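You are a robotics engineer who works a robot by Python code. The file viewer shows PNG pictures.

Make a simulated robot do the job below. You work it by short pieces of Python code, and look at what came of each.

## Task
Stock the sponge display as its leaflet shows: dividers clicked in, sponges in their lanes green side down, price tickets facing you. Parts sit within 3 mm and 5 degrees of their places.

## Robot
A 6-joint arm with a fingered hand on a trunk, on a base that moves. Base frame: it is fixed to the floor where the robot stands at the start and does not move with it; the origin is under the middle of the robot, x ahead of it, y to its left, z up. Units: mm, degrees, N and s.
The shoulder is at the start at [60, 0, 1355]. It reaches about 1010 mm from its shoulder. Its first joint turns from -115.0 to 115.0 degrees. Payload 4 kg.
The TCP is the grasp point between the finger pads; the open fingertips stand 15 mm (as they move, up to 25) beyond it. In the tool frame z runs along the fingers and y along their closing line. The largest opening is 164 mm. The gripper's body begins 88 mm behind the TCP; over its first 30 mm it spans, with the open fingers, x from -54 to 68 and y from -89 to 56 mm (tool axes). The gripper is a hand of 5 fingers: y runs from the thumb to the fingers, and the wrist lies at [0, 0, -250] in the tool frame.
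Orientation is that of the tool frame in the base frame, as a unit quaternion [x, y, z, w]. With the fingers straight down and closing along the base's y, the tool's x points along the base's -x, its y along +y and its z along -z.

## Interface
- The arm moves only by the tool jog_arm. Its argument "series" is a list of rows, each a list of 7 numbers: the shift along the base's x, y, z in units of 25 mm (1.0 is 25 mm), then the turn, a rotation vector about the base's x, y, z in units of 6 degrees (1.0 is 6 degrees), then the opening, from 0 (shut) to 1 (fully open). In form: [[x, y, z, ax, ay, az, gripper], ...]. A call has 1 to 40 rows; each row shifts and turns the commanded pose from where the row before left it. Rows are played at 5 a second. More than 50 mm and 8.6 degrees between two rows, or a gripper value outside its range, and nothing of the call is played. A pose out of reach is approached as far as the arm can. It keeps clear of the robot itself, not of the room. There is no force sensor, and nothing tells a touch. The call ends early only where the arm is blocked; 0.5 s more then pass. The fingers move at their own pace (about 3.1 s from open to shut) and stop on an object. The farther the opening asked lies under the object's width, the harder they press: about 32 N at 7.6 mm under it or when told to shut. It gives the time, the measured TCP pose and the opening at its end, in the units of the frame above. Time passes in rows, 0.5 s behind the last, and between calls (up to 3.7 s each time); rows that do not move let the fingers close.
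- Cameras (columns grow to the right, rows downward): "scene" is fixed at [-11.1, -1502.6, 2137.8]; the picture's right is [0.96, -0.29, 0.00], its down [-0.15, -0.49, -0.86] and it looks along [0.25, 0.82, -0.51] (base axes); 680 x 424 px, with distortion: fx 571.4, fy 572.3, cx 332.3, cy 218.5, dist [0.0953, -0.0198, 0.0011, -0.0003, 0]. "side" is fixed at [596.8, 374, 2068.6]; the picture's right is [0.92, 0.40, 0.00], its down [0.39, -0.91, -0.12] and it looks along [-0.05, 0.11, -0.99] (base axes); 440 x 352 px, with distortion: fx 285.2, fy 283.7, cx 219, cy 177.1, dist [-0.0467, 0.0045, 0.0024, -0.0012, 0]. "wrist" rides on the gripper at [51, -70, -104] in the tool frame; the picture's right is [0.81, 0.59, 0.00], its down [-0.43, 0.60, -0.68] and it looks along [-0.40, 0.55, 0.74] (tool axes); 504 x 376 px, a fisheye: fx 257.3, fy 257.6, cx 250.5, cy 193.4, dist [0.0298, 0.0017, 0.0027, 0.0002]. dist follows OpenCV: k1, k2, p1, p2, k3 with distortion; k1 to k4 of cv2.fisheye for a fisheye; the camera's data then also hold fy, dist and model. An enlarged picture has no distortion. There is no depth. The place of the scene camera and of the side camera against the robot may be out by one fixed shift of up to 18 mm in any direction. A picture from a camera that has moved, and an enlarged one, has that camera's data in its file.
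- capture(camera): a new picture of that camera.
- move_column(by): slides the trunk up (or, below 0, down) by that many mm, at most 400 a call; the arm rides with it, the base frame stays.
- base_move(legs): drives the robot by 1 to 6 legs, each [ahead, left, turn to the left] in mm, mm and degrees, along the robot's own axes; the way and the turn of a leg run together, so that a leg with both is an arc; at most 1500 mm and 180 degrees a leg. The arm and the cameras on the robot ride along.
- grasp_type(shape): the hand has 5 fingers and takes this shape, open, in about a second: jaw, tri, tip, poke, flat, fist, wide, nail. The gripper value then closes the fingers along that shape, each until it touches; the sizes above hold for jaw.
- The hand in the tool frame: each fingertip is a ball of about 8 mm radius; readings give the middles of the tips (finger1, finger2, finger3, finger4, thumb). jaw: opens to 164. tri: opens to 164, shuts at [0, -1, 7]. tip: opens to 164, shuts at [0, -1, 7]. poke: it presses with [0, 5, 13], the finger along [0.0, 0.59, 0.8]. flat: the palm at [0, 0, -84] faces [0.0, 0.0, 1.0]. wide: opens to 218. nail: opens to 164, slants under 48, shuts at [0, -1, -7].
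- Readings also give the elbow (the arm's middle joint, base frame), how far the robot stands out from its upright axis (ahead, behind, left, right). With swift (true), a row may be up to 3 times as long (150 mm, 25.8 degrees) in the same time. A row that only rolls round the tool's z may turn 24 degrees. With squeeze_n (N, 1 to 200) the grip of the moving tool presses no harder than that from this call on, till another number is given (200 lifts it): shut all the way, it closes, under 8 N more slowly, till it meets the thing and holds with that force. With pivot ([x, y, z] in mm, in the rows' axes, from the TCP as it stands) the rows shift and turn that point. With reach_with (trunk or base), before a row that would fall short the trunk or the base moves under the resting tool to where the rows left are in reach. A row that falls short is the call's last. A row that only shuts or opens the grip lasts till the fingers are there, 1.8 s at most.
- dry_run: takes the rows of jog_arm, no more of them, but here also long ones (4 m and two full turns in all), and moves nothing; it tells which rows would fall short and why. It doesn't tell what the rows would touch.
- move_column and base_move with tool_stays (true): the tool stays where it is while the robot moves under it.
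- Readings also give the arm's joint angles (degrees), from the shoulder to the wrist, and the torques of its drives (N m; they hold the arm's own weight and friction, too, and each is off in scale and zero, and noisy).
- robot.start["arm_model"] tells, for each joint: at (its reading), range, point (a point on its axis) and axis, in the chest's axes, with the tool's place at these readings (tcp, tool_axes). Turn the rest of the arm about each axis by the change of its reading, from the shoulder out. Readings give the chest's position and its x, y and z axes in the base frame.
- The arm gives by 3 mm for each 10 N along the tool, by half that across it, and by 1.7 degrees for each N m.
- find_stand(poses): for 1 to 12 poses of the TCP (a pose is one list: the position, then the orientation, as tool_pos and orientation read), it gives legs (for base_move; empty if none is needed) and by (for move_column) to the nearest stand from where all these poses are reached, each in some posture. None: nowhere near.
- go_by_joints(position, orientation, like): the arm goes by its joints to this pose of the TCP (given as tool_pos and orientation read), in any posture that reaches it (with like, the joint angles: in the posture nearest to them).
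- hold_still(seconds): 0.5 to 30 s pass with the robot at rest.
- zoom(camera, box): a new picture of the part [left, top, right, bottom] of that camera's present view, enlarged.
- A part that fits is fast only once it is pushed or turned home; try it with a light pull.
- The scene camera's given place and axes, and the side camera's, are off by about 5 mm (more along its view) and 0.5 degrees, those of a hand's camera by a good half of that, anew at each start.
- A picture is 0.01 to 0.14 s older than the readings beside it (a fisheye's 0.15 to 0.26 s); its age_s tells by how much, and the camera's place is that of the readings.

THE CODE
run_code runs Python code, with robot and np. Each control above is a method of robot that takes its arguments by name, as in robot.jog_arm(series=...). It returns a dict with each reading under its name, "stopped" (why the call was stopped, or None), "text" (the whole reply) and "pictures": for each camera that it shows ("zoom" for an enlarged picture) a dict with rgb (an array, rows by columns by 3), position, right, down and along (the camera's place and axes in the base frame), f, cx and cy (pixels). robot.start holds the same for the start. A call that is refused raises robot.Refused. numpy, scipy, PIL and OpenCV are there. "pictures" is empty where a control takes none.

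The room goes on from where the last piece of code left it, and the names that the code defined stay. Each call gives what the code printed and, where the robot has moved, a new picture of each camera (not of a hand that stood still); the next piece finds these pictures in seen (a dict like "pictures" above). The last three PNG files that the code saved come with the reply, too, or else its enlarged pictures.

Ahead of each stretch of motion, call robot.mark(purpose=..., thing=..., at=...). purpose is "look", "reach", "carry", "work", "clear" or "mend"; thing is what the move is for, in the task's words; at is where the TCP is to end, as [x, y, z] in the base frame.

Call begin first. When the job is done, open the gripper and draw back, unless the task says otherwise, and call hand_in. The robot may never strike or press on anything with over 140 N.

Request:
begin()

```text
The code runs in /workdir/runs/start0.
clock: 0.0
tool_pos: [499.5, -95.8, 1184.2]
orientation: [0.0, 1.0, -0.001, -0.001]
opening: 164.0
shape: jaw
fingertips: [[84.4, -28.0, 7.0], [53.0, 72.8, 7.7], [-52.7, 72.9, 6.9], [-85.2, -27.4, 6.8], [0.6, -90.0, 6.8]]
joint angles: [12.4, 15.1, 0.0, 118.7, 0.0, 46.2, -102.4]
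joint torques: [0.1, -17.23, 0.05, -9.46, 0.07, -0.04, -0.35]
elbow: [186.4, -27.5, 1687.0]
trunk travel left (down, up): [-883.0, 107.0]
robot x, y, heading: [-6.0, -2.0, 0.0]
stands out: [596.0, 308.0, 308.0, 308.0]
chest position: [2.1, 1.0, 1354.3]
chest axes: [[1.0, 0.0, -0.0011], [0.0, 1.0, -0.0005], [0.0011, 0.0005, 1.0]]
at 0 s; pictures: scene, wrist, side
```

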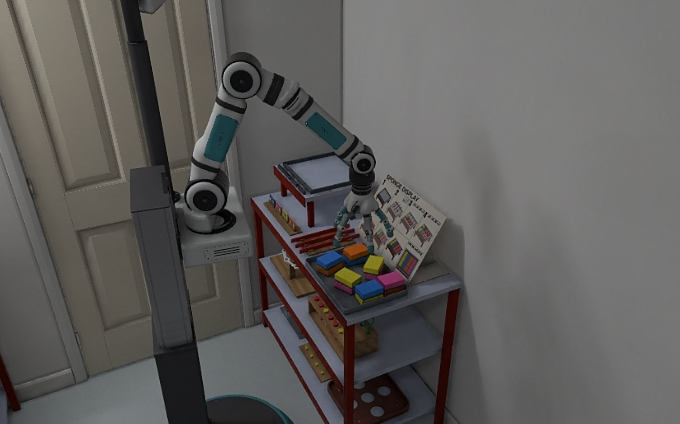

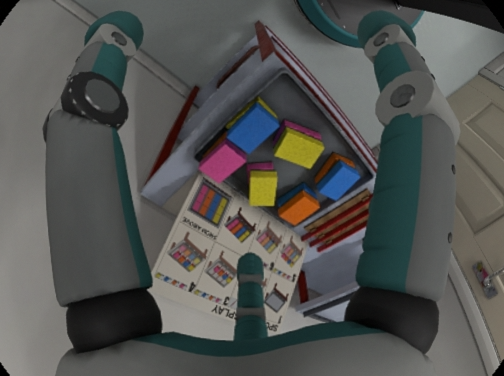

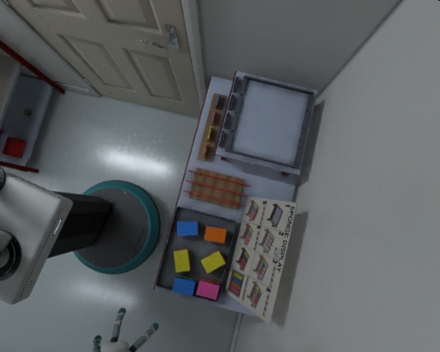

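```python
print(robot.start.keys())
for k,v in robot.start.items():
    if k not in('pictures',): print(k,v)
for k,v in robot.start['pictures'].items(): print(k,{a:b for a,b in v.items() if a!='rgb'})
from PIL import Image
def Z(cam,box,name):
    r=robot.zoom(camera=cam,box=box); p=r['pictures']['zoom']; Image.fromarray(p['rgb']).save(name); print(name,p['rgb'].shape,{a:b for a,b in p.items() if a!='rgb'}); return p
z1=Z('side',[215,190,315,330],'a.png')
z2=Z('scene',[350,165,460,285],'b.png')
z3=Z('side',[180,60,330,190],'c.png')
```

```text
dict_keys(['stopped', 'text', 'clock', 'tool_pos', 'orientation', 'opening', 'shape', 'fingertips', 'joint angles', 'joint torques', 'elbow', 'trunk travel left (down, up)', 'robot x, y, heading', 'stands out', 'chest position', 'chest axes', 'pictures', 'arm_model'])
stopped None
text clock: 0.0
tool_pos: [499.5, -95.8, 1184.2]
orientation: [0.0, 1.0, -0.001, -0.001]
opening: 164.0
shape: jaw
fingertips: [[84.4, -28.0, 7.0], [53.0, 72.8, 7.7], [-52.7, 72.9, 6.9], [-85.2, -27.4, 6.8], [0.6, -90.0, 6.8]]
joint angles: [12.4, 15.1, 0.0, 118.7, 0.0, 46.2, -102.4]
joint torques: [0.1, -17.23, 0.05, -9.46, 0.07, -0.04, -0.35]
elbow: [186.4, -27.5, 1687.0]
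trunk travel left (down, up): [-883.0, 107.0]
robot x, y, heading: [-6.0, -2.0, 0.0]
stands out: [596.0, 308.0, 308.0, 308.0]
chest position: [2.1, 1.0, 1354.3]
chest axes: [[1.0, 0.0, -0.0011], [0.0, 1.0, -0.0005], [0.0011, 0.0005, 1.0]]
clock 0.0
tool_pos [499.5, -95.8, 1184.2]
orientation [0.0, 1.0, -0.001, -0.001]
opening 164.0
shape jaw
fingertips [[84.4, -28.0, 7.0], [53.0, 72.8, 7.7], [-52.7, 72.9, 6.9], [-85.2, -27.4, 6.8], [0.6, -90.0, 6.8]]
joint angles [12.4, 15.1, 0.0, 118.7, 0.0, 46.2, -102.4]
joint torques [0.1, -17.23, 0.05, -9.46, 0.07, -0.04, -0.35]
elbow [186.4, -27.5, 1687.0]
trunk travel left (down, up) [-883.0, 107.0]
robot x, y, heading [-6.0, -2.0, 0.0]
stands out [596.0, 308.0, 308.0, 308.0]
chest position [2.1, 1.0, 1354.3]
chest axes [[1.0, 0.0, -0.0011], [0.0, 1.0, -0.0005], [0.0011, 0.0005, 1.0]]
arm_model {'at': [12.43, 15.06, 0.0, 118.69, -0.01, 46.24, -102.42], 'range': [[-112.0, 112.0], [-18.0, 155.0], [0.0, 0.0], [2.0, 147.0], [-164.0, 164.0], [-81.0, 81.0], [-172.0, 172.0]], 'point': [[58.6, -0.7, -99.6], [58.5, -0.7, 0.4], [85.2, -6.7, 102.6], [184.3, -28.8, 331.0], [302.0, -54.6, 269.8], [496.1, -97.3, 79.9], [496.2, -97.2, 9.9]], 'axis': [[0.0011, 0.0005, -1.0], [0.2153, 0.9766, 0.0008], [0.0, 0.0, 0.0], [0.2153, 0.9766, 0.0008], [0.7062, -0.1551, -0.6908], [0.2152, 0.9766, 0.0007], [0.0012, 0.0004, -1.0]], 'slides': [False, False, False, False, False, False, False], 'tcp': [496.4, -97.2, -170.1], 'tool_axes': [[-1.0, 0.0001, -0.0012], [0.0001, 1.0, 0.0004], [0.0012, 0.0004, -1.0]]}
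scene {'position': array([  -11.1, -1502.6,  2137.8]), 'right': array([ 0.9567, -0.2911,  0.    ]), 'down': array([-0.1494, -0.4909, -0.8583]), 'along': array([ 0.2498,  0.8211, -0.5132]), 'f': 571.4, 'cx': 332.3, 'cy': 218.5, 'fy': 572.3, 'dist': array([ 0.0953, -0.0198,  0.0011, -0.0003,  0.    ]), 'model': 'radial', 'age_s': 0.027}
wrist {'position': array([ 445.6, -165.2, 1286.8]), 'right': array([-0.8102,  0.5862,  0.0021]), 'down': array([0.4329, 0.5958, 0.6764]), 'along': array([ 0.3952,  0.5489, -0.7365]), 'f': 257.3, 'cx': 250.5, 'cy': 193.4, 'fy': 257.6, 'dist': array([0.0298, 0.0017, 0.0027, 0.0002]), 'model': 'fisheye', 'age_s': 0.199}
side {'position': array([ 596.8,  374. , 2068.6]), 'right': array([0.9182, 0.396 , 0.    ]), 'down': array([ 0.3932, -0.9117, -0.1193]), 'along': array([-0.0472,  0.1096, -0.9929]), 'f': 285.2, 'cx': 219.0, 'cy': 177.1, 'fy': 283.7, 'dist': array([-0.0467,  0.0045,  0.0024, -0.0012,  0.    ]), 'model': 'radial', 'age_s': 0.036}
a.png (351, 440, 3) {'position': array([ 596.8,  374. , 2068.6]), 'right': array([0.9182, 0.396 , 0.    ]), 'down': array([ 0.3932, -0.9117, -0.1193]), 'along': array([-0.0472,  0.1096, -0.9929]), 'f': 698.9, 'cx': 105.0, 'cy': -31.7, 'age_s': 0.036}
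b.png (423, 680, 3) {'position': array([  -11.1, -1502.6,  2137.8]), 'right': array([ 0.9567, -0.2911,  0.    ]), 'down': array([-0.1494, -0.4909, -0.8583]), 'along': array([ 0.2498,  0.8211, -0.5132]), 'f': 2021.2, 'cx': 83.7, 'cy': 188.8, 'age_s': 0.027}
c.png (351, 440, 3) {'position': array([ 596.8,  374. , 2068.6]), 'right': array([0.9182, 0.396 , 0.    ]), 'down': array([ 0.3932, -0.9117, -0.1193]), 'along': array([-0.0472,  0.1096, -0.9929]), 'f': 751.5, 'cx': 122.7, 'cy': 316.3, 'age_s': 0.036}
at 0 s; pictures: a.png, b.png, c.png
```

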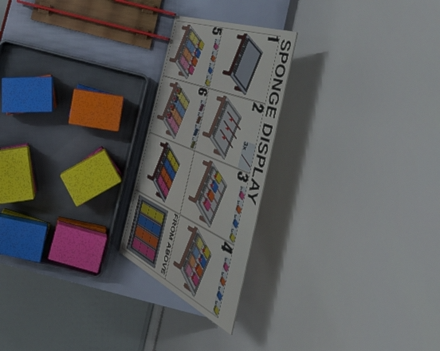

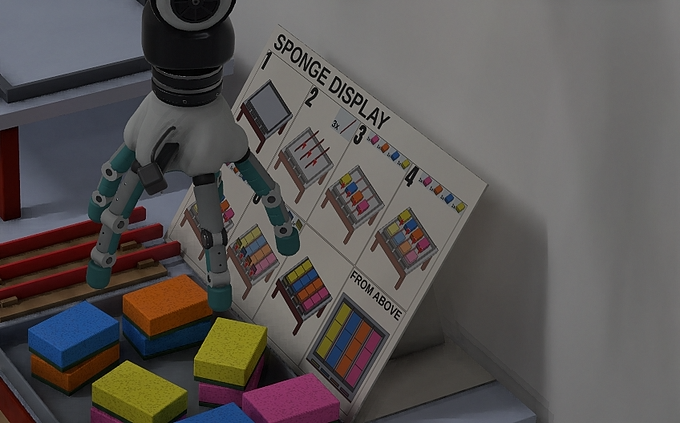

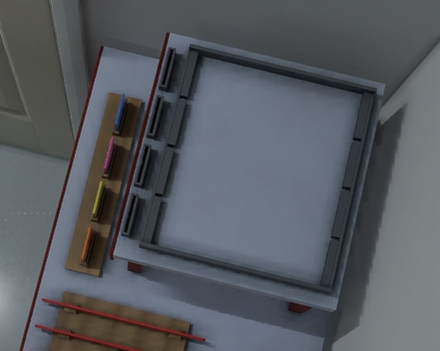

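```python
import cv2
def Zq(cam,box):
    return robot.zoom(camera=cam,box=[float(b) for b in box])['pictures']['zoom']
def mosaic(cam,box,scale=6):
    W,H={'side':(440,352),'scene':(680,424),'wrist':(504,376)}[cam]
    tw,th=W/scale,H/scale
    l,t,r,b=box
    nx=max(1,int(np.ceil((r-l-tw)/(tw*0.8)))+1); ny=max(1,int(np.ceil((b-t-th)/(th*0.8)))+1)
    xs=np.linspace(l,r-tw,nx) if nx>1 else [(l+r-tw)/2]; ys=np.linspace(t,b-th,ny) if ny>1 else [(t+b-th)/2]
    tiles=[]
    for y in ys:
        for x in xs:
            x=min(max(x,0),W-tw); y=min(max(y,0),H-th)
            tiles.append(Zq(cam,[x,y,x+tw,y+th]))
    return tiles
def proj(p,P):
    P=np.asarray(P,float); d=P-p['position']
    z=d@p['along']; return np.stack([p['cx']+p['f']*(d@p['right'])/z, p['cy']+p['f']*(d@p['down'])/z],-1),z
def sample(tiles,P):
    out=np.zeros(P.shape[:2]+(3,),np.float32); w=np.zeros(P.shape[:2],np.float32)
    for p in tiles:
        uv,z=proj(p,P); h,wd=p['rgb'].shape[:2]
        u=uv[...,0].astype(np.float32); v=uv[...,1].astype(np.float32)
        ww=np.clip(np.minimum(np.minimum(u,wd-1-u),np.minimum(v,h-1-v)),0,30)*(z>0)
        im=cv2.remap(p['rgb'],u,v,cv2.INTER_CUBIC).astype(np.float32)
        out+=im*ww[...,None]; w+=ww
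    return out/np.maximum(w,1e-6)[...,None]
def merge(tiles,f=None):
    p0=tiles[len(tiles)//2]
    f=f or np.median([p['f'] for p in tiles])
    pts=[]
    for p in tiles:
        h,w=p['rgb'].shape[:2]
        for u,v in((0,0),(w,0),(0,h),(w,h)):
            d=p['along']+p['right']*(u-p['cx'])/p['f']+p['down']*(v-p['cy'])/p['f']
            pts.append([d@p0['right']/(d@p0['along']),d@p0['down']/(d@p0['along'])])
    pts=np.array(pts)*f; lo=pts.min(0); hi=pts.max(0)
    U,V=np.meshgrid(np.arange(lo[0],hi[0]),np.arange(lo[1],hi[1]))
    P=p0['position']+1000*(p0['along']+U[...,None]/f*p0['right']+V[...,None]/f*p0['down'])
    im=sample(tiles,P)
    return dict(rgb=np.clip(im,0,255).astype(np.uint8),position=p0['position'],right=p0['right'],down=p0['down'],along=p0['along'],f=f,cx=-lo[0],cy=-lo[1])
def save(im,name,gain=1.0,gamma=1.0,s=1):
    im=np.clip(255*(np.asarray(im,np.float32)*gain/255).clip(0,1)**gamma,0,255).astype(np.uint8)
    if s!=1: im=cv2.resize(im,None,fx=s,fy=s,interpolation=cv2.INTER_CUBIC)
    Image.fromarray(im).save(name)
T_side=mosaic('side',[145,60,330,330]); M_side=merge(T_side)
T_scene=mosaic('scene',[245,140,470,325]); M_scene=merge(T_scene)
print(len(T_side),M_side['rgb'].shape,len(T_scene),M_scene['rgb'].shape)
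save(M_side['rgb'],'a.png',1.5,0.8); save(M_scene['rgb'],'b.png',1.5,0.8)
```

```text
18 (1628, 1117, 3) 12 (1107, 1350, 3)
at 0 s; pictures: a.png, b.png
```

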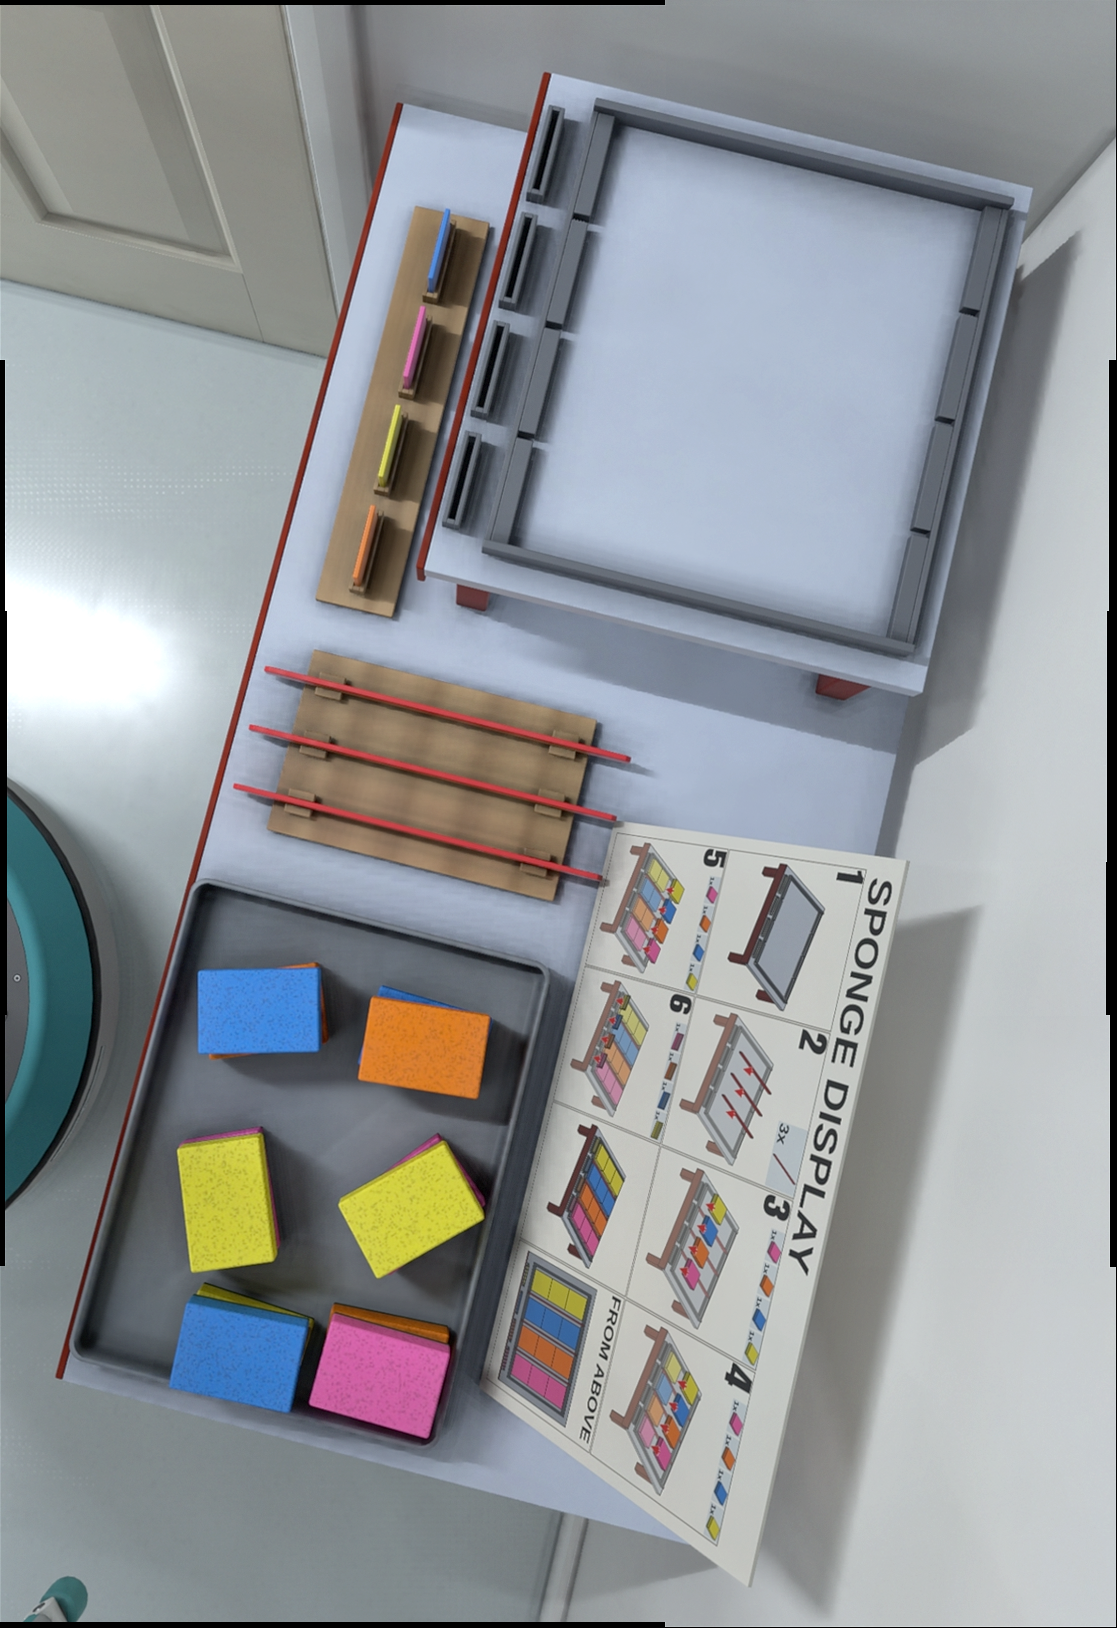

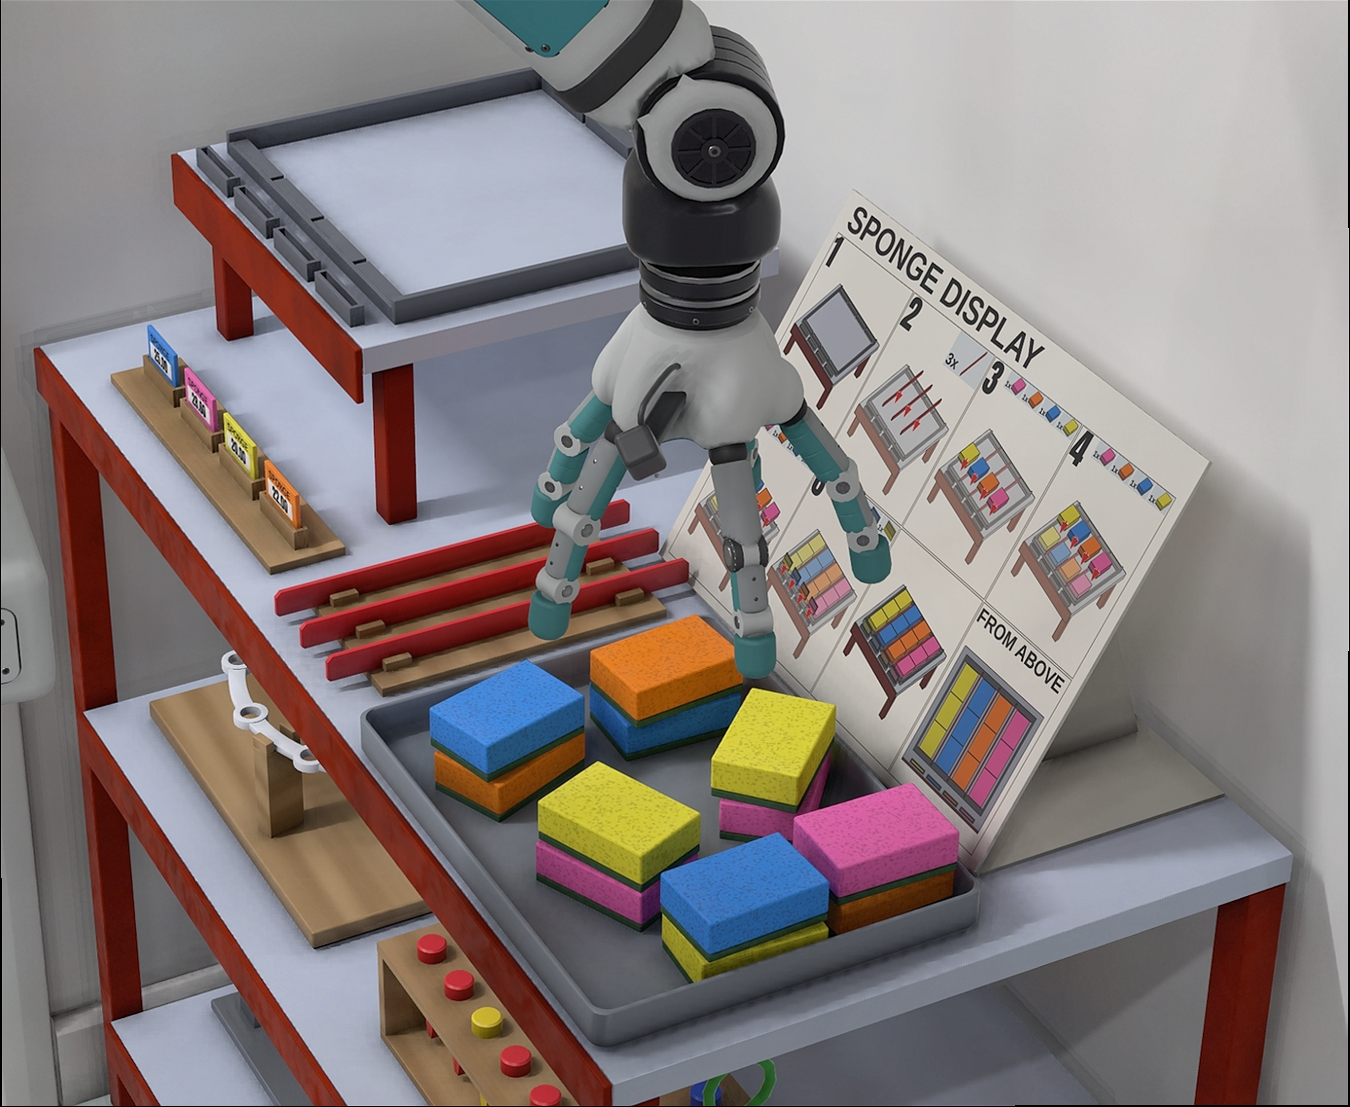

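```python
def ray(p,uv):
    d=p['along']+p['right']*(uv[0]-p['cx'])/p['f']+p['down']*(uv[1]-p['cy'])/p['f']
    return np.array(p['position'],float),d/np.linalg.norm(d)
def tri(*obs):
    A=np.zeros((3,3));b=np.zeros(3);R=[]
    for p,uv in obs:
        o,d=ray(p,uv);M=np.eye(3)-np.outer(d,d);A+=M;b+=M@o;R.append((o,M))
    X=np.linalg.solve(A,b)
    return X,[round(float(np.linalg.norm(M@(X-o))),1) for o,M in R]
def onz(p,uv,z):
    o,d=ray(p,uv);return o+d*(z-o[2])/d[2]
np.set_printoptions(precision=1,suppress=True,linewidth=160)
src=np.float32([[909,861],[753,1586],[482,1392],[617,822]])
dst=np.float32([[0,0],[1600,0],[1600,1150],[0,1150]])
Hm=cv2.getPerspectiveTransform(src,dst)
save(cv2.warpPerspective(M_side['rgb'],Hm,(1600,1150),flags=cv2.INTER_CUBIC),'a.png',1.6,0.9)
T_w0=mosaic('wrist',[140,60,400,340],scale=4); M_w0=merge(T_w0)
print(M_w0['rgb'].shape,[round(t['f']) for t in T_w0], T_w0[0]['along'],T_w0[-1]['along'])
save(M_w0['rgb'][::-1,::-1],'b.png',1.4,0.85)
pairs={'cartFL':((399,103),(36,347)),'cartFR':((60,1378),(608,1086)),'dispFL':((546,73),(174,153)),'dispFR':((421,570),(358,348)),
'wallFR':((484,545),(397,296)),'wallFL':((596,100),(228,132)),'leafTL':((909,861),(854,190)),'leafTR':((753,1586),(1211,461)),
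'div1F':((266,669),(277,592)),'div2F':((250,727),(301,624)),'div3F':((235,787),(327,656)),'div1B':((629,759),(627,500)),'div2B':((616,818),(657,529)),'div3B':((602,877),(687,559)),
'blueFR':((199,1053),(488,742)),'blueFL':((198,970),(430,705)),'blueBR':((320,1051),(584,696)),'blueBL':((321,968),(526,661)),
'pinkFR':((310,1407),(841,865)),'pinkBR':((431,1438),(959,831)),'tickBlueL':((447,209),(149,324)),'tickOrR':((356,583),(297,493))}
for k,(a,b) in pairs.items(): print(k,*tri((M_side,a),(M_scene,b)))
```

```text
(1335, 1113, 3) [892, 920, 808, 953, 980, 878, 944, 970, 866, 874, 901, 789] [ 0.4  0.5 -0.7] [ 0.4  0.5 -0.7]
cartFL [315.4 941.2 800.4] [4.7, 4.7]
cartFR [478.  -48.2 802.2] [4.3, 4.3]
dispFL [436.  930.  961.4] [3.9, 3.9]
dispFR [494.8 573.4 963.2] [2.5, 2.5]
wallFR [529.7 600.5 985.9] [4.0, 4.0]
wallFL [477.5 916.4 979.9] [3.7, 3.7]
leafTL [ 840.5  508.1 1068.1] [2.4, 2.4]
leafTR [ 908.6   93.6 1070. ] [2.6, 2.6]
div1F [407.7 482.4 830.5] [4.1, 4.1]
div2F [414.3 438.1 830.2] [3.9, 3.9]
div3F [422.  393.2 830.9] [3.4, 3.4]
div1B [681.4 527.6 830.2] [3.7, 3.7]
div2B [689.4 483.5 829.9] [3.8, 3.8]
div3B [696.8 439.5 829.6] [3.9, 3.9]
blueFR [481.9 211.8 870.1] [4.4, 4.4]
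blueFL [457.8 263.8 869.2] [4.8, 4.8]
blueBR [558.2 246.7 866.9] [3.4, 3.4]
blueBL [535.2 299.7 864.7] [3.2, 3.2]
pinkFR [649.3  25.1 871. ] [3.9, 3.9]
pinkBR [733.   38.8 868.3] [3.1, 3.1]
tickBlueL [393.9 854.7 853.5] [4.3, 4.3]
tickOrR [444.8 564.9 856.8] [2.4, 2.4]
at 0 s; pictures: a.png, b.png
```

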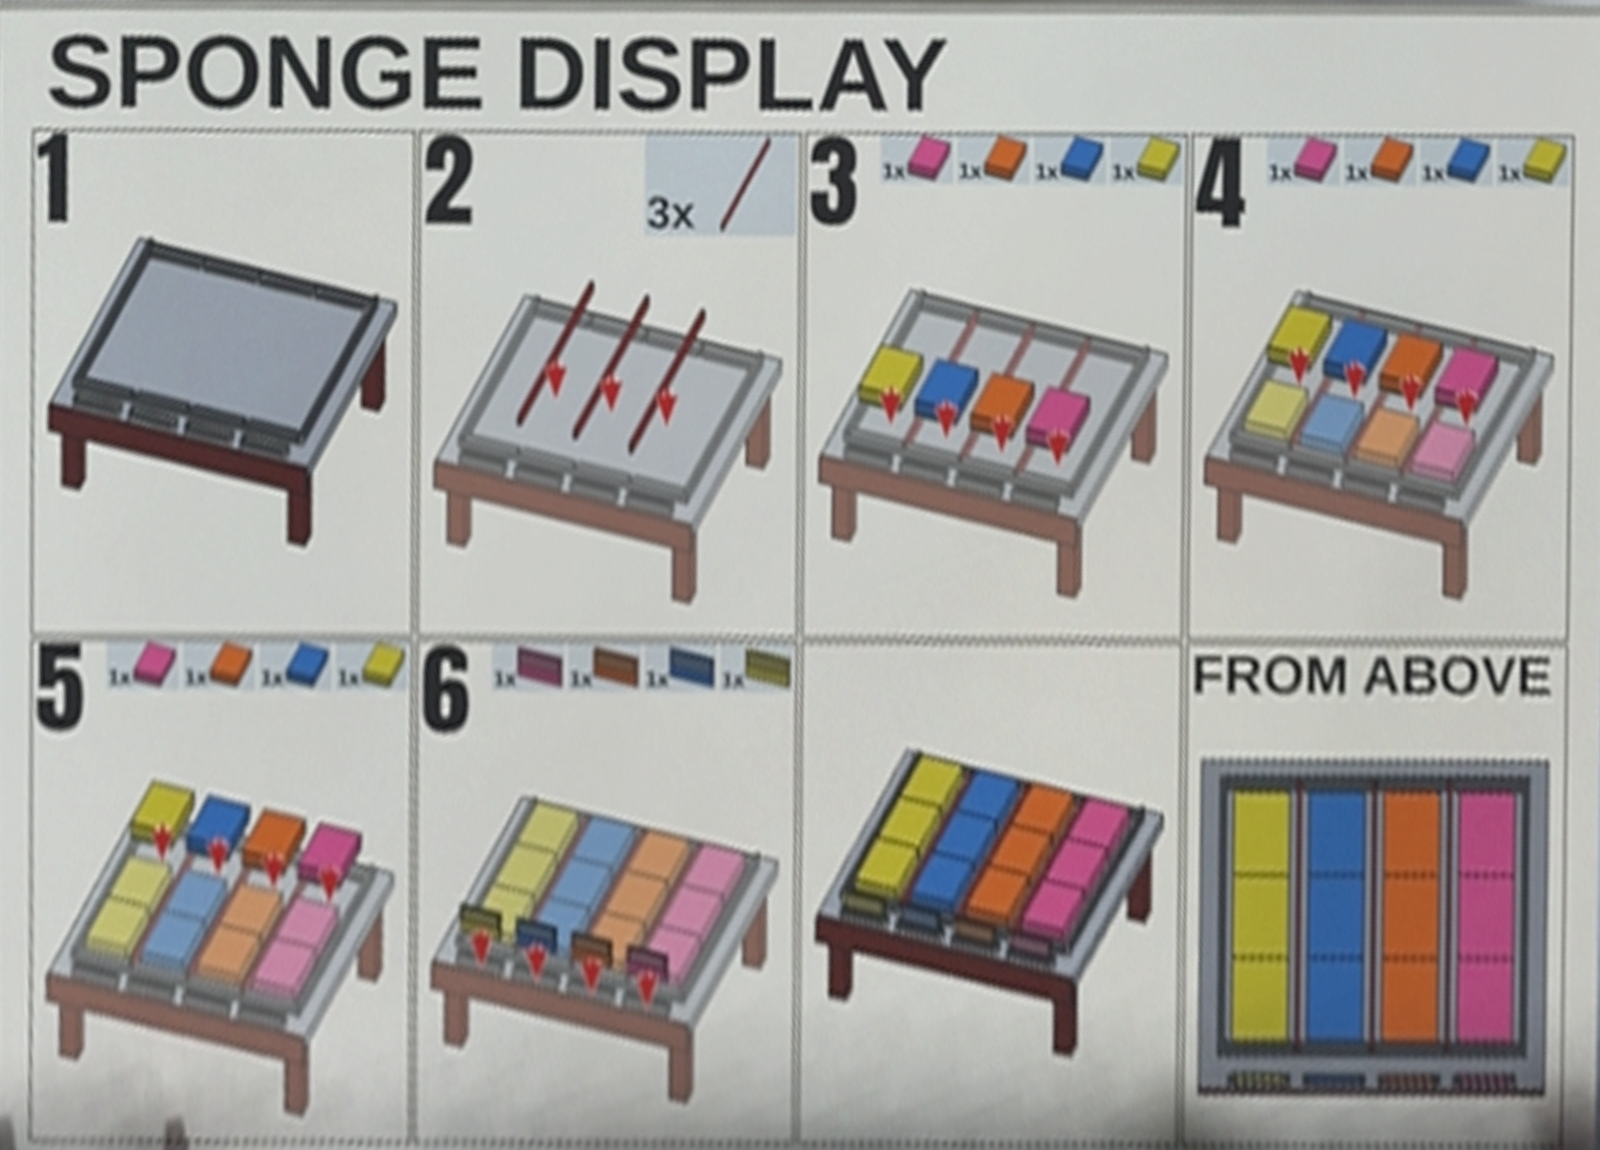

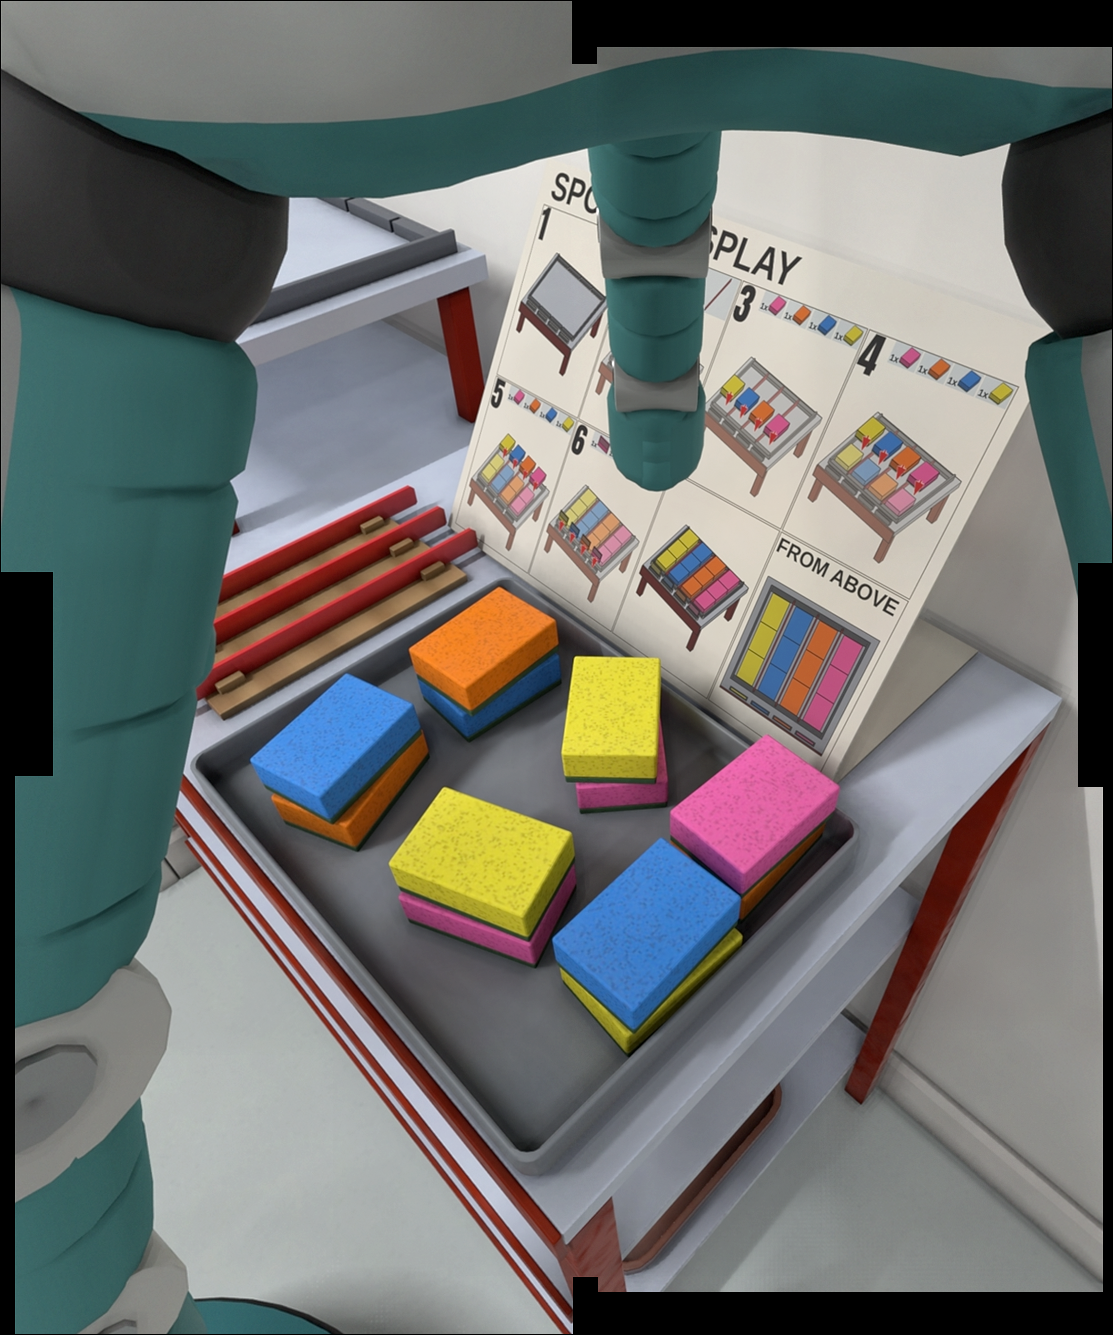

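```python
th=np.radians(9.3); Uc=np.array([np.cos(th),np.sin(th),0]); Vc=np.array([-np.sin(th),np.cos(th),0])
def toC(P): P=np.asarray(P,float); return np.stack([P@Uc,P@Vc,P[...,2]],-1)
def toB(C): C=np.asarray(C,float); return C[...,0:1]*Uc+C[...,1:2]*Vc+C[...,2:3]*np.array([0,0,1.])
for uv in [(0,280),(325,358),(575,1520),(545,1620),(104,1000),(40,830),(45,1170)]: print(uv,toC(onz(M_side,uv,0)))
Tall=mosaic('side',[0,0,440,352],scale=2); Mall=merge(Tall)
# floor view in cart frame
uu,vv=np.meshgrid(np.arange(1100,-1100,-2.),np.arange(1400,-700,-2.),indexing='ij')
P=toB(np.stack([uu,vv,0*uu],-1)); im=sample(Tall,P).copy()
for u in range(-1000,1101,200): cv2.line(im,(0,int((1100-u)/2)),(2000,int((1100-u)/2)),(255,255,0),1); cv2.putText(im,str(u),(2,int((1100-u)/2)),0,0.5,(255,255,255))
for v in range(-600,1401,200): cv2.line(im,(int((1400-v)/2),0),(int((1400-v)/2),2000),(255,255,0),1); cv2.putText(im,str(v),(int((1400-v)/2),15),0,0.5,(255,255,255))
save(im,'a.png',1.4,0.85)
T2=mosaic('scene',[100,150,480,424],scale=3); M2=merge(T2); save(M2['rgb'],'b.png',1.5,0.8)
for k,(a,b) in pairs.items(): print(k,toC(tri((M_side,a),(M_scene,b))[0]))
```

```text
(0, 280) [-97.7 909.5   0. ]
(325, 358) [331.7 910.5   0. ]
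(575, 1520) [ 969.1 -381.1    0. ]
(545, 1620) [ 961.1 -497.4    0. ]
(104, 1000) [273.3  65.1   0. ]
(40, 830) [142.  244.9   0. ]
(45, 1170) [ 258.1 -146.3    0. ]
cartFL [463.4 877.8 800.4]
cartFR [ 463.9 -124.8  802.2]
dispFL [580.5 847.3 961.4]
dispFR [581.  485.9 963.2]
wallFR [619.8 507.  985.9]
wallFL [619.3 827.1 979.9]
leafTL [ 911.6  365.6 1068.1]
leafTR [ 911.7  -54.5 1070. ]
div1F [480.3 410.2 830.5]
div2F [479.7 365.4 830.2]
div3F [480.  319.9 830.9]
div1B [757.7 410.6 830.2]
div2B [758.5 365.8 829.9]
div3B [758.7 321.1 829.6]
blueFR [509.8 131.2 870.1]
blueFL [494.4 186.4 869.2]
blueBR [590.7 153.2 866.9]
blueBL [576.6 209.3 864.7]
pinkFR [644.8 -80.1 871. ]
pinkBR [729.6 -80.2 868.3]
tickBlueL [526.9 779.8 853.5]
tickOrR [530.2 485.6 856.8]
at 0 s; pictures: a.png, b.png
```

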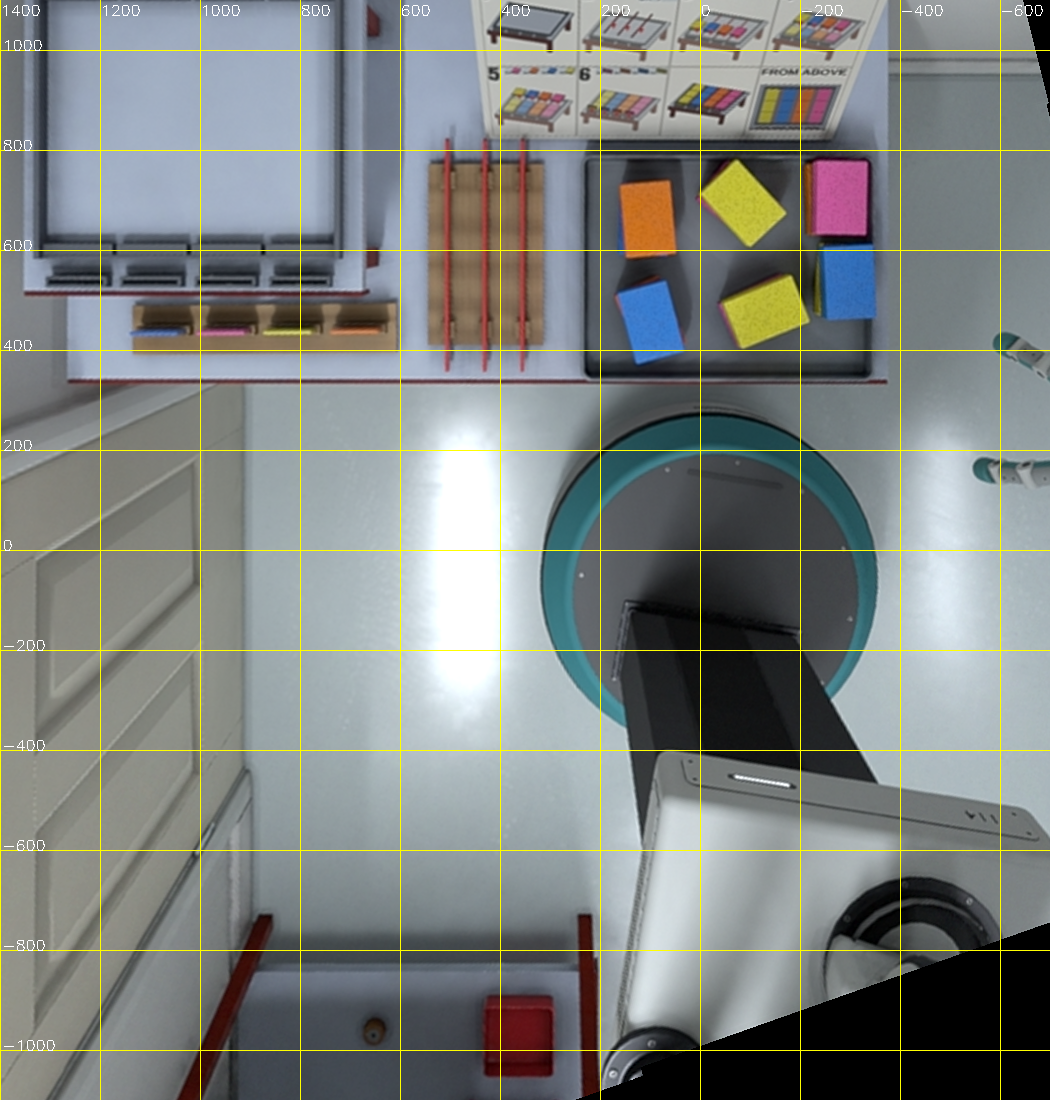

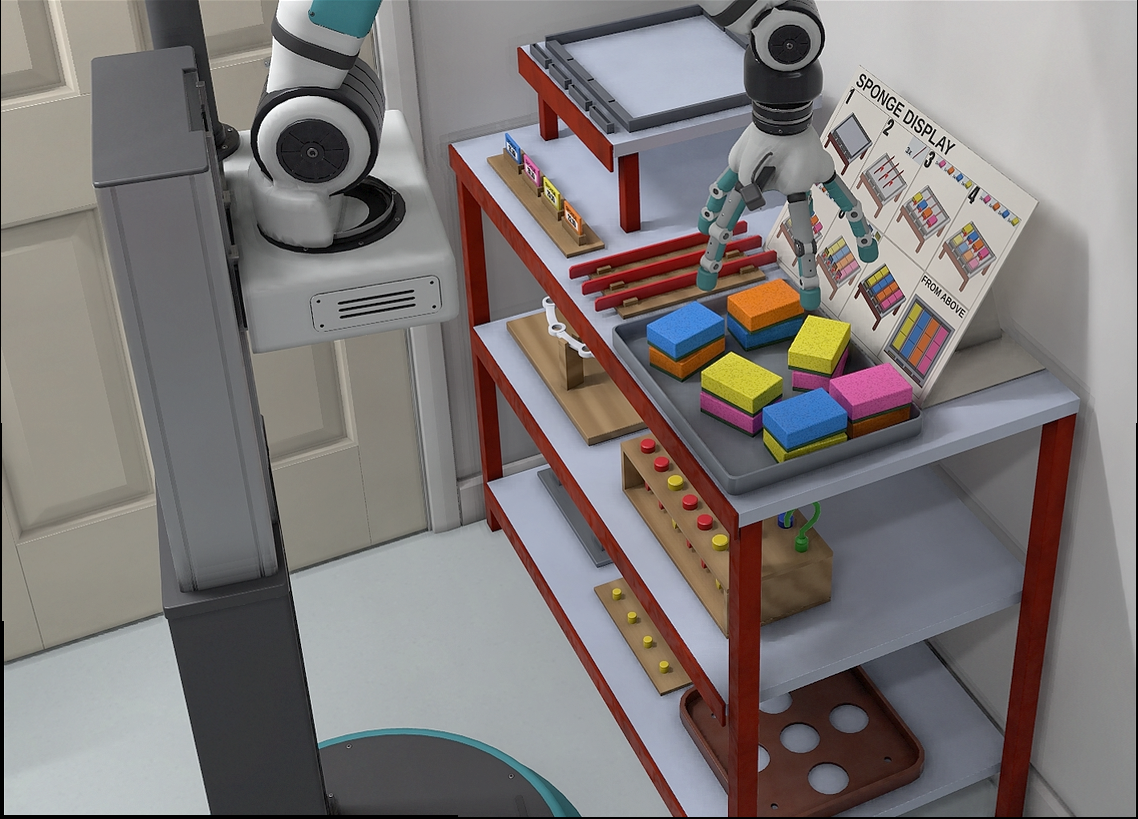

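```python
from scipy.spatial.transform import Rotation as Rot
from scipy.optimize import least_squares
st=robot.start
def fl(p,xy): h,w=p['rgb'].shape[:2]; return (w-1-xy[0],h-1-xy[1])
wp={'blueFR':(322,793),'blueFL':(251,762),'blueBR':(416,706),'blueBL':(348,675),'pinkFR':(742,871),'pinkBR':(838,785),'div1B':(412,487),'div2B':(441,508),'div3B':(473,528),'cartFR':(566,1243)}
for k,xy in wp.items():
    X=tri((M_side,pairs[k][0]),(M_scene,pairs[k][1]))[0]
    print(k,fl(M_w0,proj(M_w0,X)[0]),xy)
R0=Rot.from_quat(st['orientation'])
tips=np.array(st['tool_pos'])+R0.apply(st['fingertips'])
print(tips); print(proj(M_scene,tips)[0]); print(proj(M_side,tips)[0])
Tt=mosaic('side',[80,295,180,352]); Mt=merge(Tt)
im=Mt['rgb'].copy()
for uv in proj(Mt,tips)[0]: cv2.circle(im,tuple(int(a) for a in uv),3,(255,0,0),-1)
print(proj(Mt,tips)[0]); save(im,'a.png',1.4,0.8,2)
im=M_scene['rgb'].copy()
for uv in proj(M_scene,tips)[0]: cv2.circle(im,tuple(int(a) for a in uv),3,(255,0,0),-1)
save(im[400:720,480:950],'b.png',1.5,0.8,3)
```

```text
blueFR (np.float64(331.6016869872212), np.float64(770.0443983902838)) (322, 793)
blueFL (np.float64(261.38311753484754), np.float64(734.9600596710051)) (251, 762)
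blueBR (np.float64(424.43704985058866), np.float64(683.940043826211)) (416, 706)
blueBL (np.float64(358.65575718167133), np.float64(654.5473375858329)) (348, 675)
pinkFR (np.float64(754.456203294011), np.float64(844.9771279515772)) (742, 871)
pinkBR (np.float64(847.0463179332264), np.float64(761.9683431998875)) (838, 785)
div1B (np.float64(418.19453671833776), np.float64(471.56257874431446)) (412, 487)
div2B (np.float64(448.7268547261406), np.float64(491.6429444031023)) (441, 508)
div3B (np.float64(480.20169822940306), np.float64(513.1262994547972)) (473, 528)
cartFR (np.float64(569.8991488055046), np.float64(1203.8402362394233)) (566, 1243)
[[ 415.1 -123.8 1177.4]
 [ 446.5  -23.  1176.5]
 [ 552.2  -22.9 1177. ]
 [ 584.7 -123.2 1177.3]
 [ 498.9 -185.8 1177.6]]
[[536.7 636. ]
 [537.4 527.2]
 [724.9 496.1]
 [850.  582.6]
 [735.1 674.9]]
[[-282.8 1685.1]
 [-137.8 1515.9]
 [  51.5 1603.7]
 [  25.5 1827.9]
 [-186.1 1879.4]]
[[109.6 275.8]
 [249.  113.1]
 [431.1 197.5]
 [406.1 413.3]
 [202.5 462.7]]
at 0 s; pictures: a.png, b.png
```

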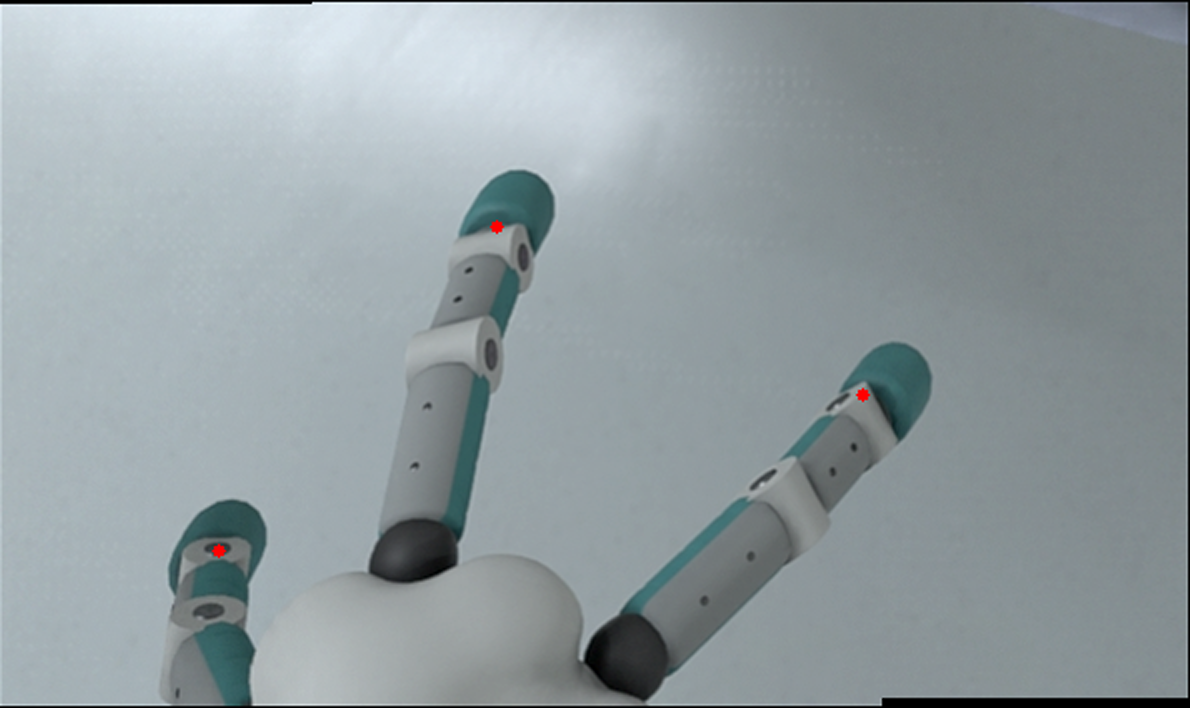

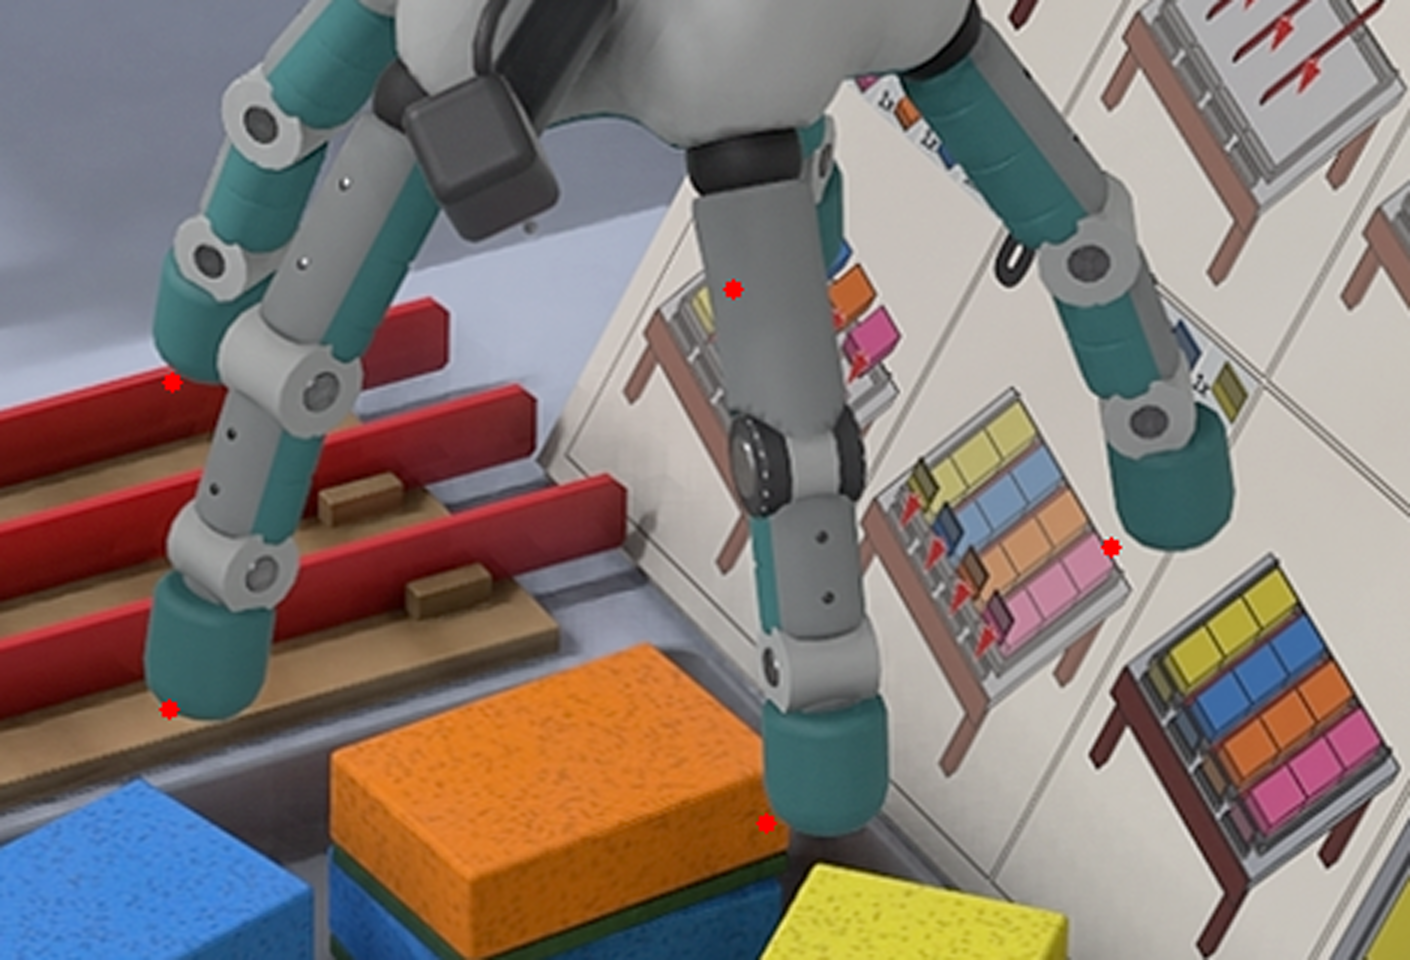

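```python
def Rc(p): 
    M=np.stack([p['right'],p['down'],p['along']],1).astype(float); u,s,vt=np.linalg.svd(M); return u@vt
CAL={'side':np.zeros(6),'scene':np.zeros(6),'wrist':np.zeros(6),'shift':np.zeros(3)}
def cor(p,cam,cal=None,extra=None):
    cal=cal or CAL; R=Rc(p); c=cal[cam] if extra is None else cal[cam]+extra
    pos=np.array(p['position'],float)+R@c[:3]+(cal['shift'] if cam!='wrist' else 0)
    R2=R@Rot.from_rotvec(np.radians(c[3:])).as_matrix()
    q=dict(p); q.update(position=pos,right=R2[:,0],down=R2[:,1],along=R2[:,2]); return q
OBS=[] # (view, cam, name, uv, sigma_px)
KNOWN={}
for k,(a,b) in pairs.items():
    OBS.append((M_side,'side',k,a,2.)); OBS.append((M_scene,'scene',k,b,2.))
for k,xy in wp.items(): OBS.append((M_w0,'wrist',k,fl(M_w0,xy),3.))
for i,uv in {0:(547.7,622.7),4:(755.3,661.7),3:(870,566.7),1:(546.7,511.7)}.items(): OBS.append((M_scene,'scene','t0_%d'%i,uv,4.)); KNOWN['t0_%d'%i]=tips[i]
for i,uv in {0:(114,266),1:(260,101.5),2:(448.5,188)}.items(): OBS.append((Mt,'side','t0_%d'%i,uv,4.)); KNOWN['t0_%d'%i]=tips[i]
def BA(OBS,verbose=True):
    names=sorted({o[2] for o in OBS if o[2] not in KNOWN})
    X0=[tri(*[(cor(o[0],o[1]),o[3]) for o in OBS if o[2]==n])[0] for n in names]
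    def un(x): return {'side':x[0:6],'scene':x[6:12],'wrist':x[12:18],'shift':x[18:21]},dict(zip(names,x[21:].reshape(-1,3)))
    sig=np.r_[3,3,6,.35,.35,.35,3,3,6,.35,.35,.35,1.7,1.7,3,.2,.2,.2,8,8,8]
    def res(x):
        cal,X=un(x); X.update(KNOWN); r=[]; cache={}
        for p,cam,n,uv,s in OBS:
            if id(p) not in cache: cache[id(p)]=cor(p,cam,cal)
            r.append((proj(cache[id(p)],X[n])[0]-uv)/s)
        return np.r_[np.ravel(r),x[:21]/sig]
    s=least_squares(res,np.r_[CAL['side'],CAL['scene'],CAL['wrist'],CAL['shift'],np.ravel(X0)],loss='soft_l1')
    cal,X=un(s.x); r=s.fun[:-21].reshape(-1,2)
    if verbose:
        with np.printoptions(precision=2): print(cal)
        print('rms',np.sqrt((r**2).mean()),[(o[1],o[2],rr) for o,rr in zip(OBS,r) if np.abs(rr).max()>1.8])
    return cal,X
CAL,PT=BA(OBS)
for k,v in PT.items(): print(k,toC(v))
cs=cor(M_side,'side')
for uv in [(0,280),(325,358),(575,1520),(545,1620)]: print(uv,toC(onz(cs,uv,0)))
```

```text
{'side': array([-0.87,  1.05,  3.98, -0.22, -0.22, -0.18]), 'scene': array([-0.25, -0.5 ,  1.25,  0.  , -0.17,  0.12]), 'wrist': array([-0.74,  1.54, -0.13, -0.2 , -0.09,  0.05]), 'shift': array([-4.03, -4.77, -5.96])}
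rms 0.4583536525915779 [('wrist', 'pinkFR', array([-1.8,  0. ]))]
blueBL [565.6 200.9 864. ]
blueBR [580.  145.1 865.9]
blueFL [483.9 177.6 867.8]
blueFR [499.8 123.1 869.3]
cartFL [451.  862.6 802. ]
cartFR [ 454.2 -132.8  801.5]
dispFL [567.9 832.8 961.7]
dispFR [569.8 475.5 962.4]
div1B [745.  400.7 830. ]
div1F [469.3 399.8 830.4]
div2B [745.9 356.4 829.6]
div2F [468.8 355.4 830.1]
div3B [746.3 312.1 829.5]
div3F [469.2 310.2 830.7]
leafTL [ 898.8  357.3 1066.1]
leafTR [ 900.9  -59.5 1066.8]
pinkBR [718.7 -86.1 866.6]
pinkFR [634.3 -86.2 869.5]
tickBlueL [514.5 765.9 854.4]
tickOrR [518.9 474.7 856.8]
wallFL [606.5 813.  980.1]
wallFR [608.2 496.6 984.9]
(0, 280) [-106.3  889.1    0. ]
(325, 358) [321.  891.3   0. ]
(575, 1520) [ 959.8 -391.9    0. ]
(545, 1620) [ 952.3 -507.9    0. ]
at 0 s; pictures: none, as the robot has not moved
```

```python
robot.mark(purpose='reach',thing='divider',at=toB([607,311,826]).tolist())
r=robot.grasp_type(shape='tri'); print(r['text'])
```

```text
clock: 0.9
tool_pos: [499.6, -95.8, 1184.4]
orientation: [0.0, 1.0, -0.002, -0.001]
opening: 164.0
shape: tri
fingertips: [[111.2, -35.2, -8.2], [53.0, 72.8, 7.7], [-52.7, 72.9, 6.9], [-111.5, -36.6, -8.8], [0.6, -90.0, 6.8]]
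joint angles: [12.4, 15.1, 0.0, 118.6, -0.1, 46.3, -102.3]
joint torques: [0.19, -17.11, 0.18, -9.37, 0.07, -0.06, -0.32]
elbow: [186.4, -27.5, 1687.0]
trunk travel left (down, up): [-883.0, 107.0]
robot x, y, heading: [-6.0, -2.0, 0.0]
stands out: [624.0, 308.0, 308.0, 308.0]
chest position: [2.1, 1.0, 1354.3]
chest axes: [[1.0, 0.0, -0.0011], [0.0, 1.0, -0.0005], [0.0011, 0.0005, 1.0]]
at 1 s; pictures: scene, wrist, side
```

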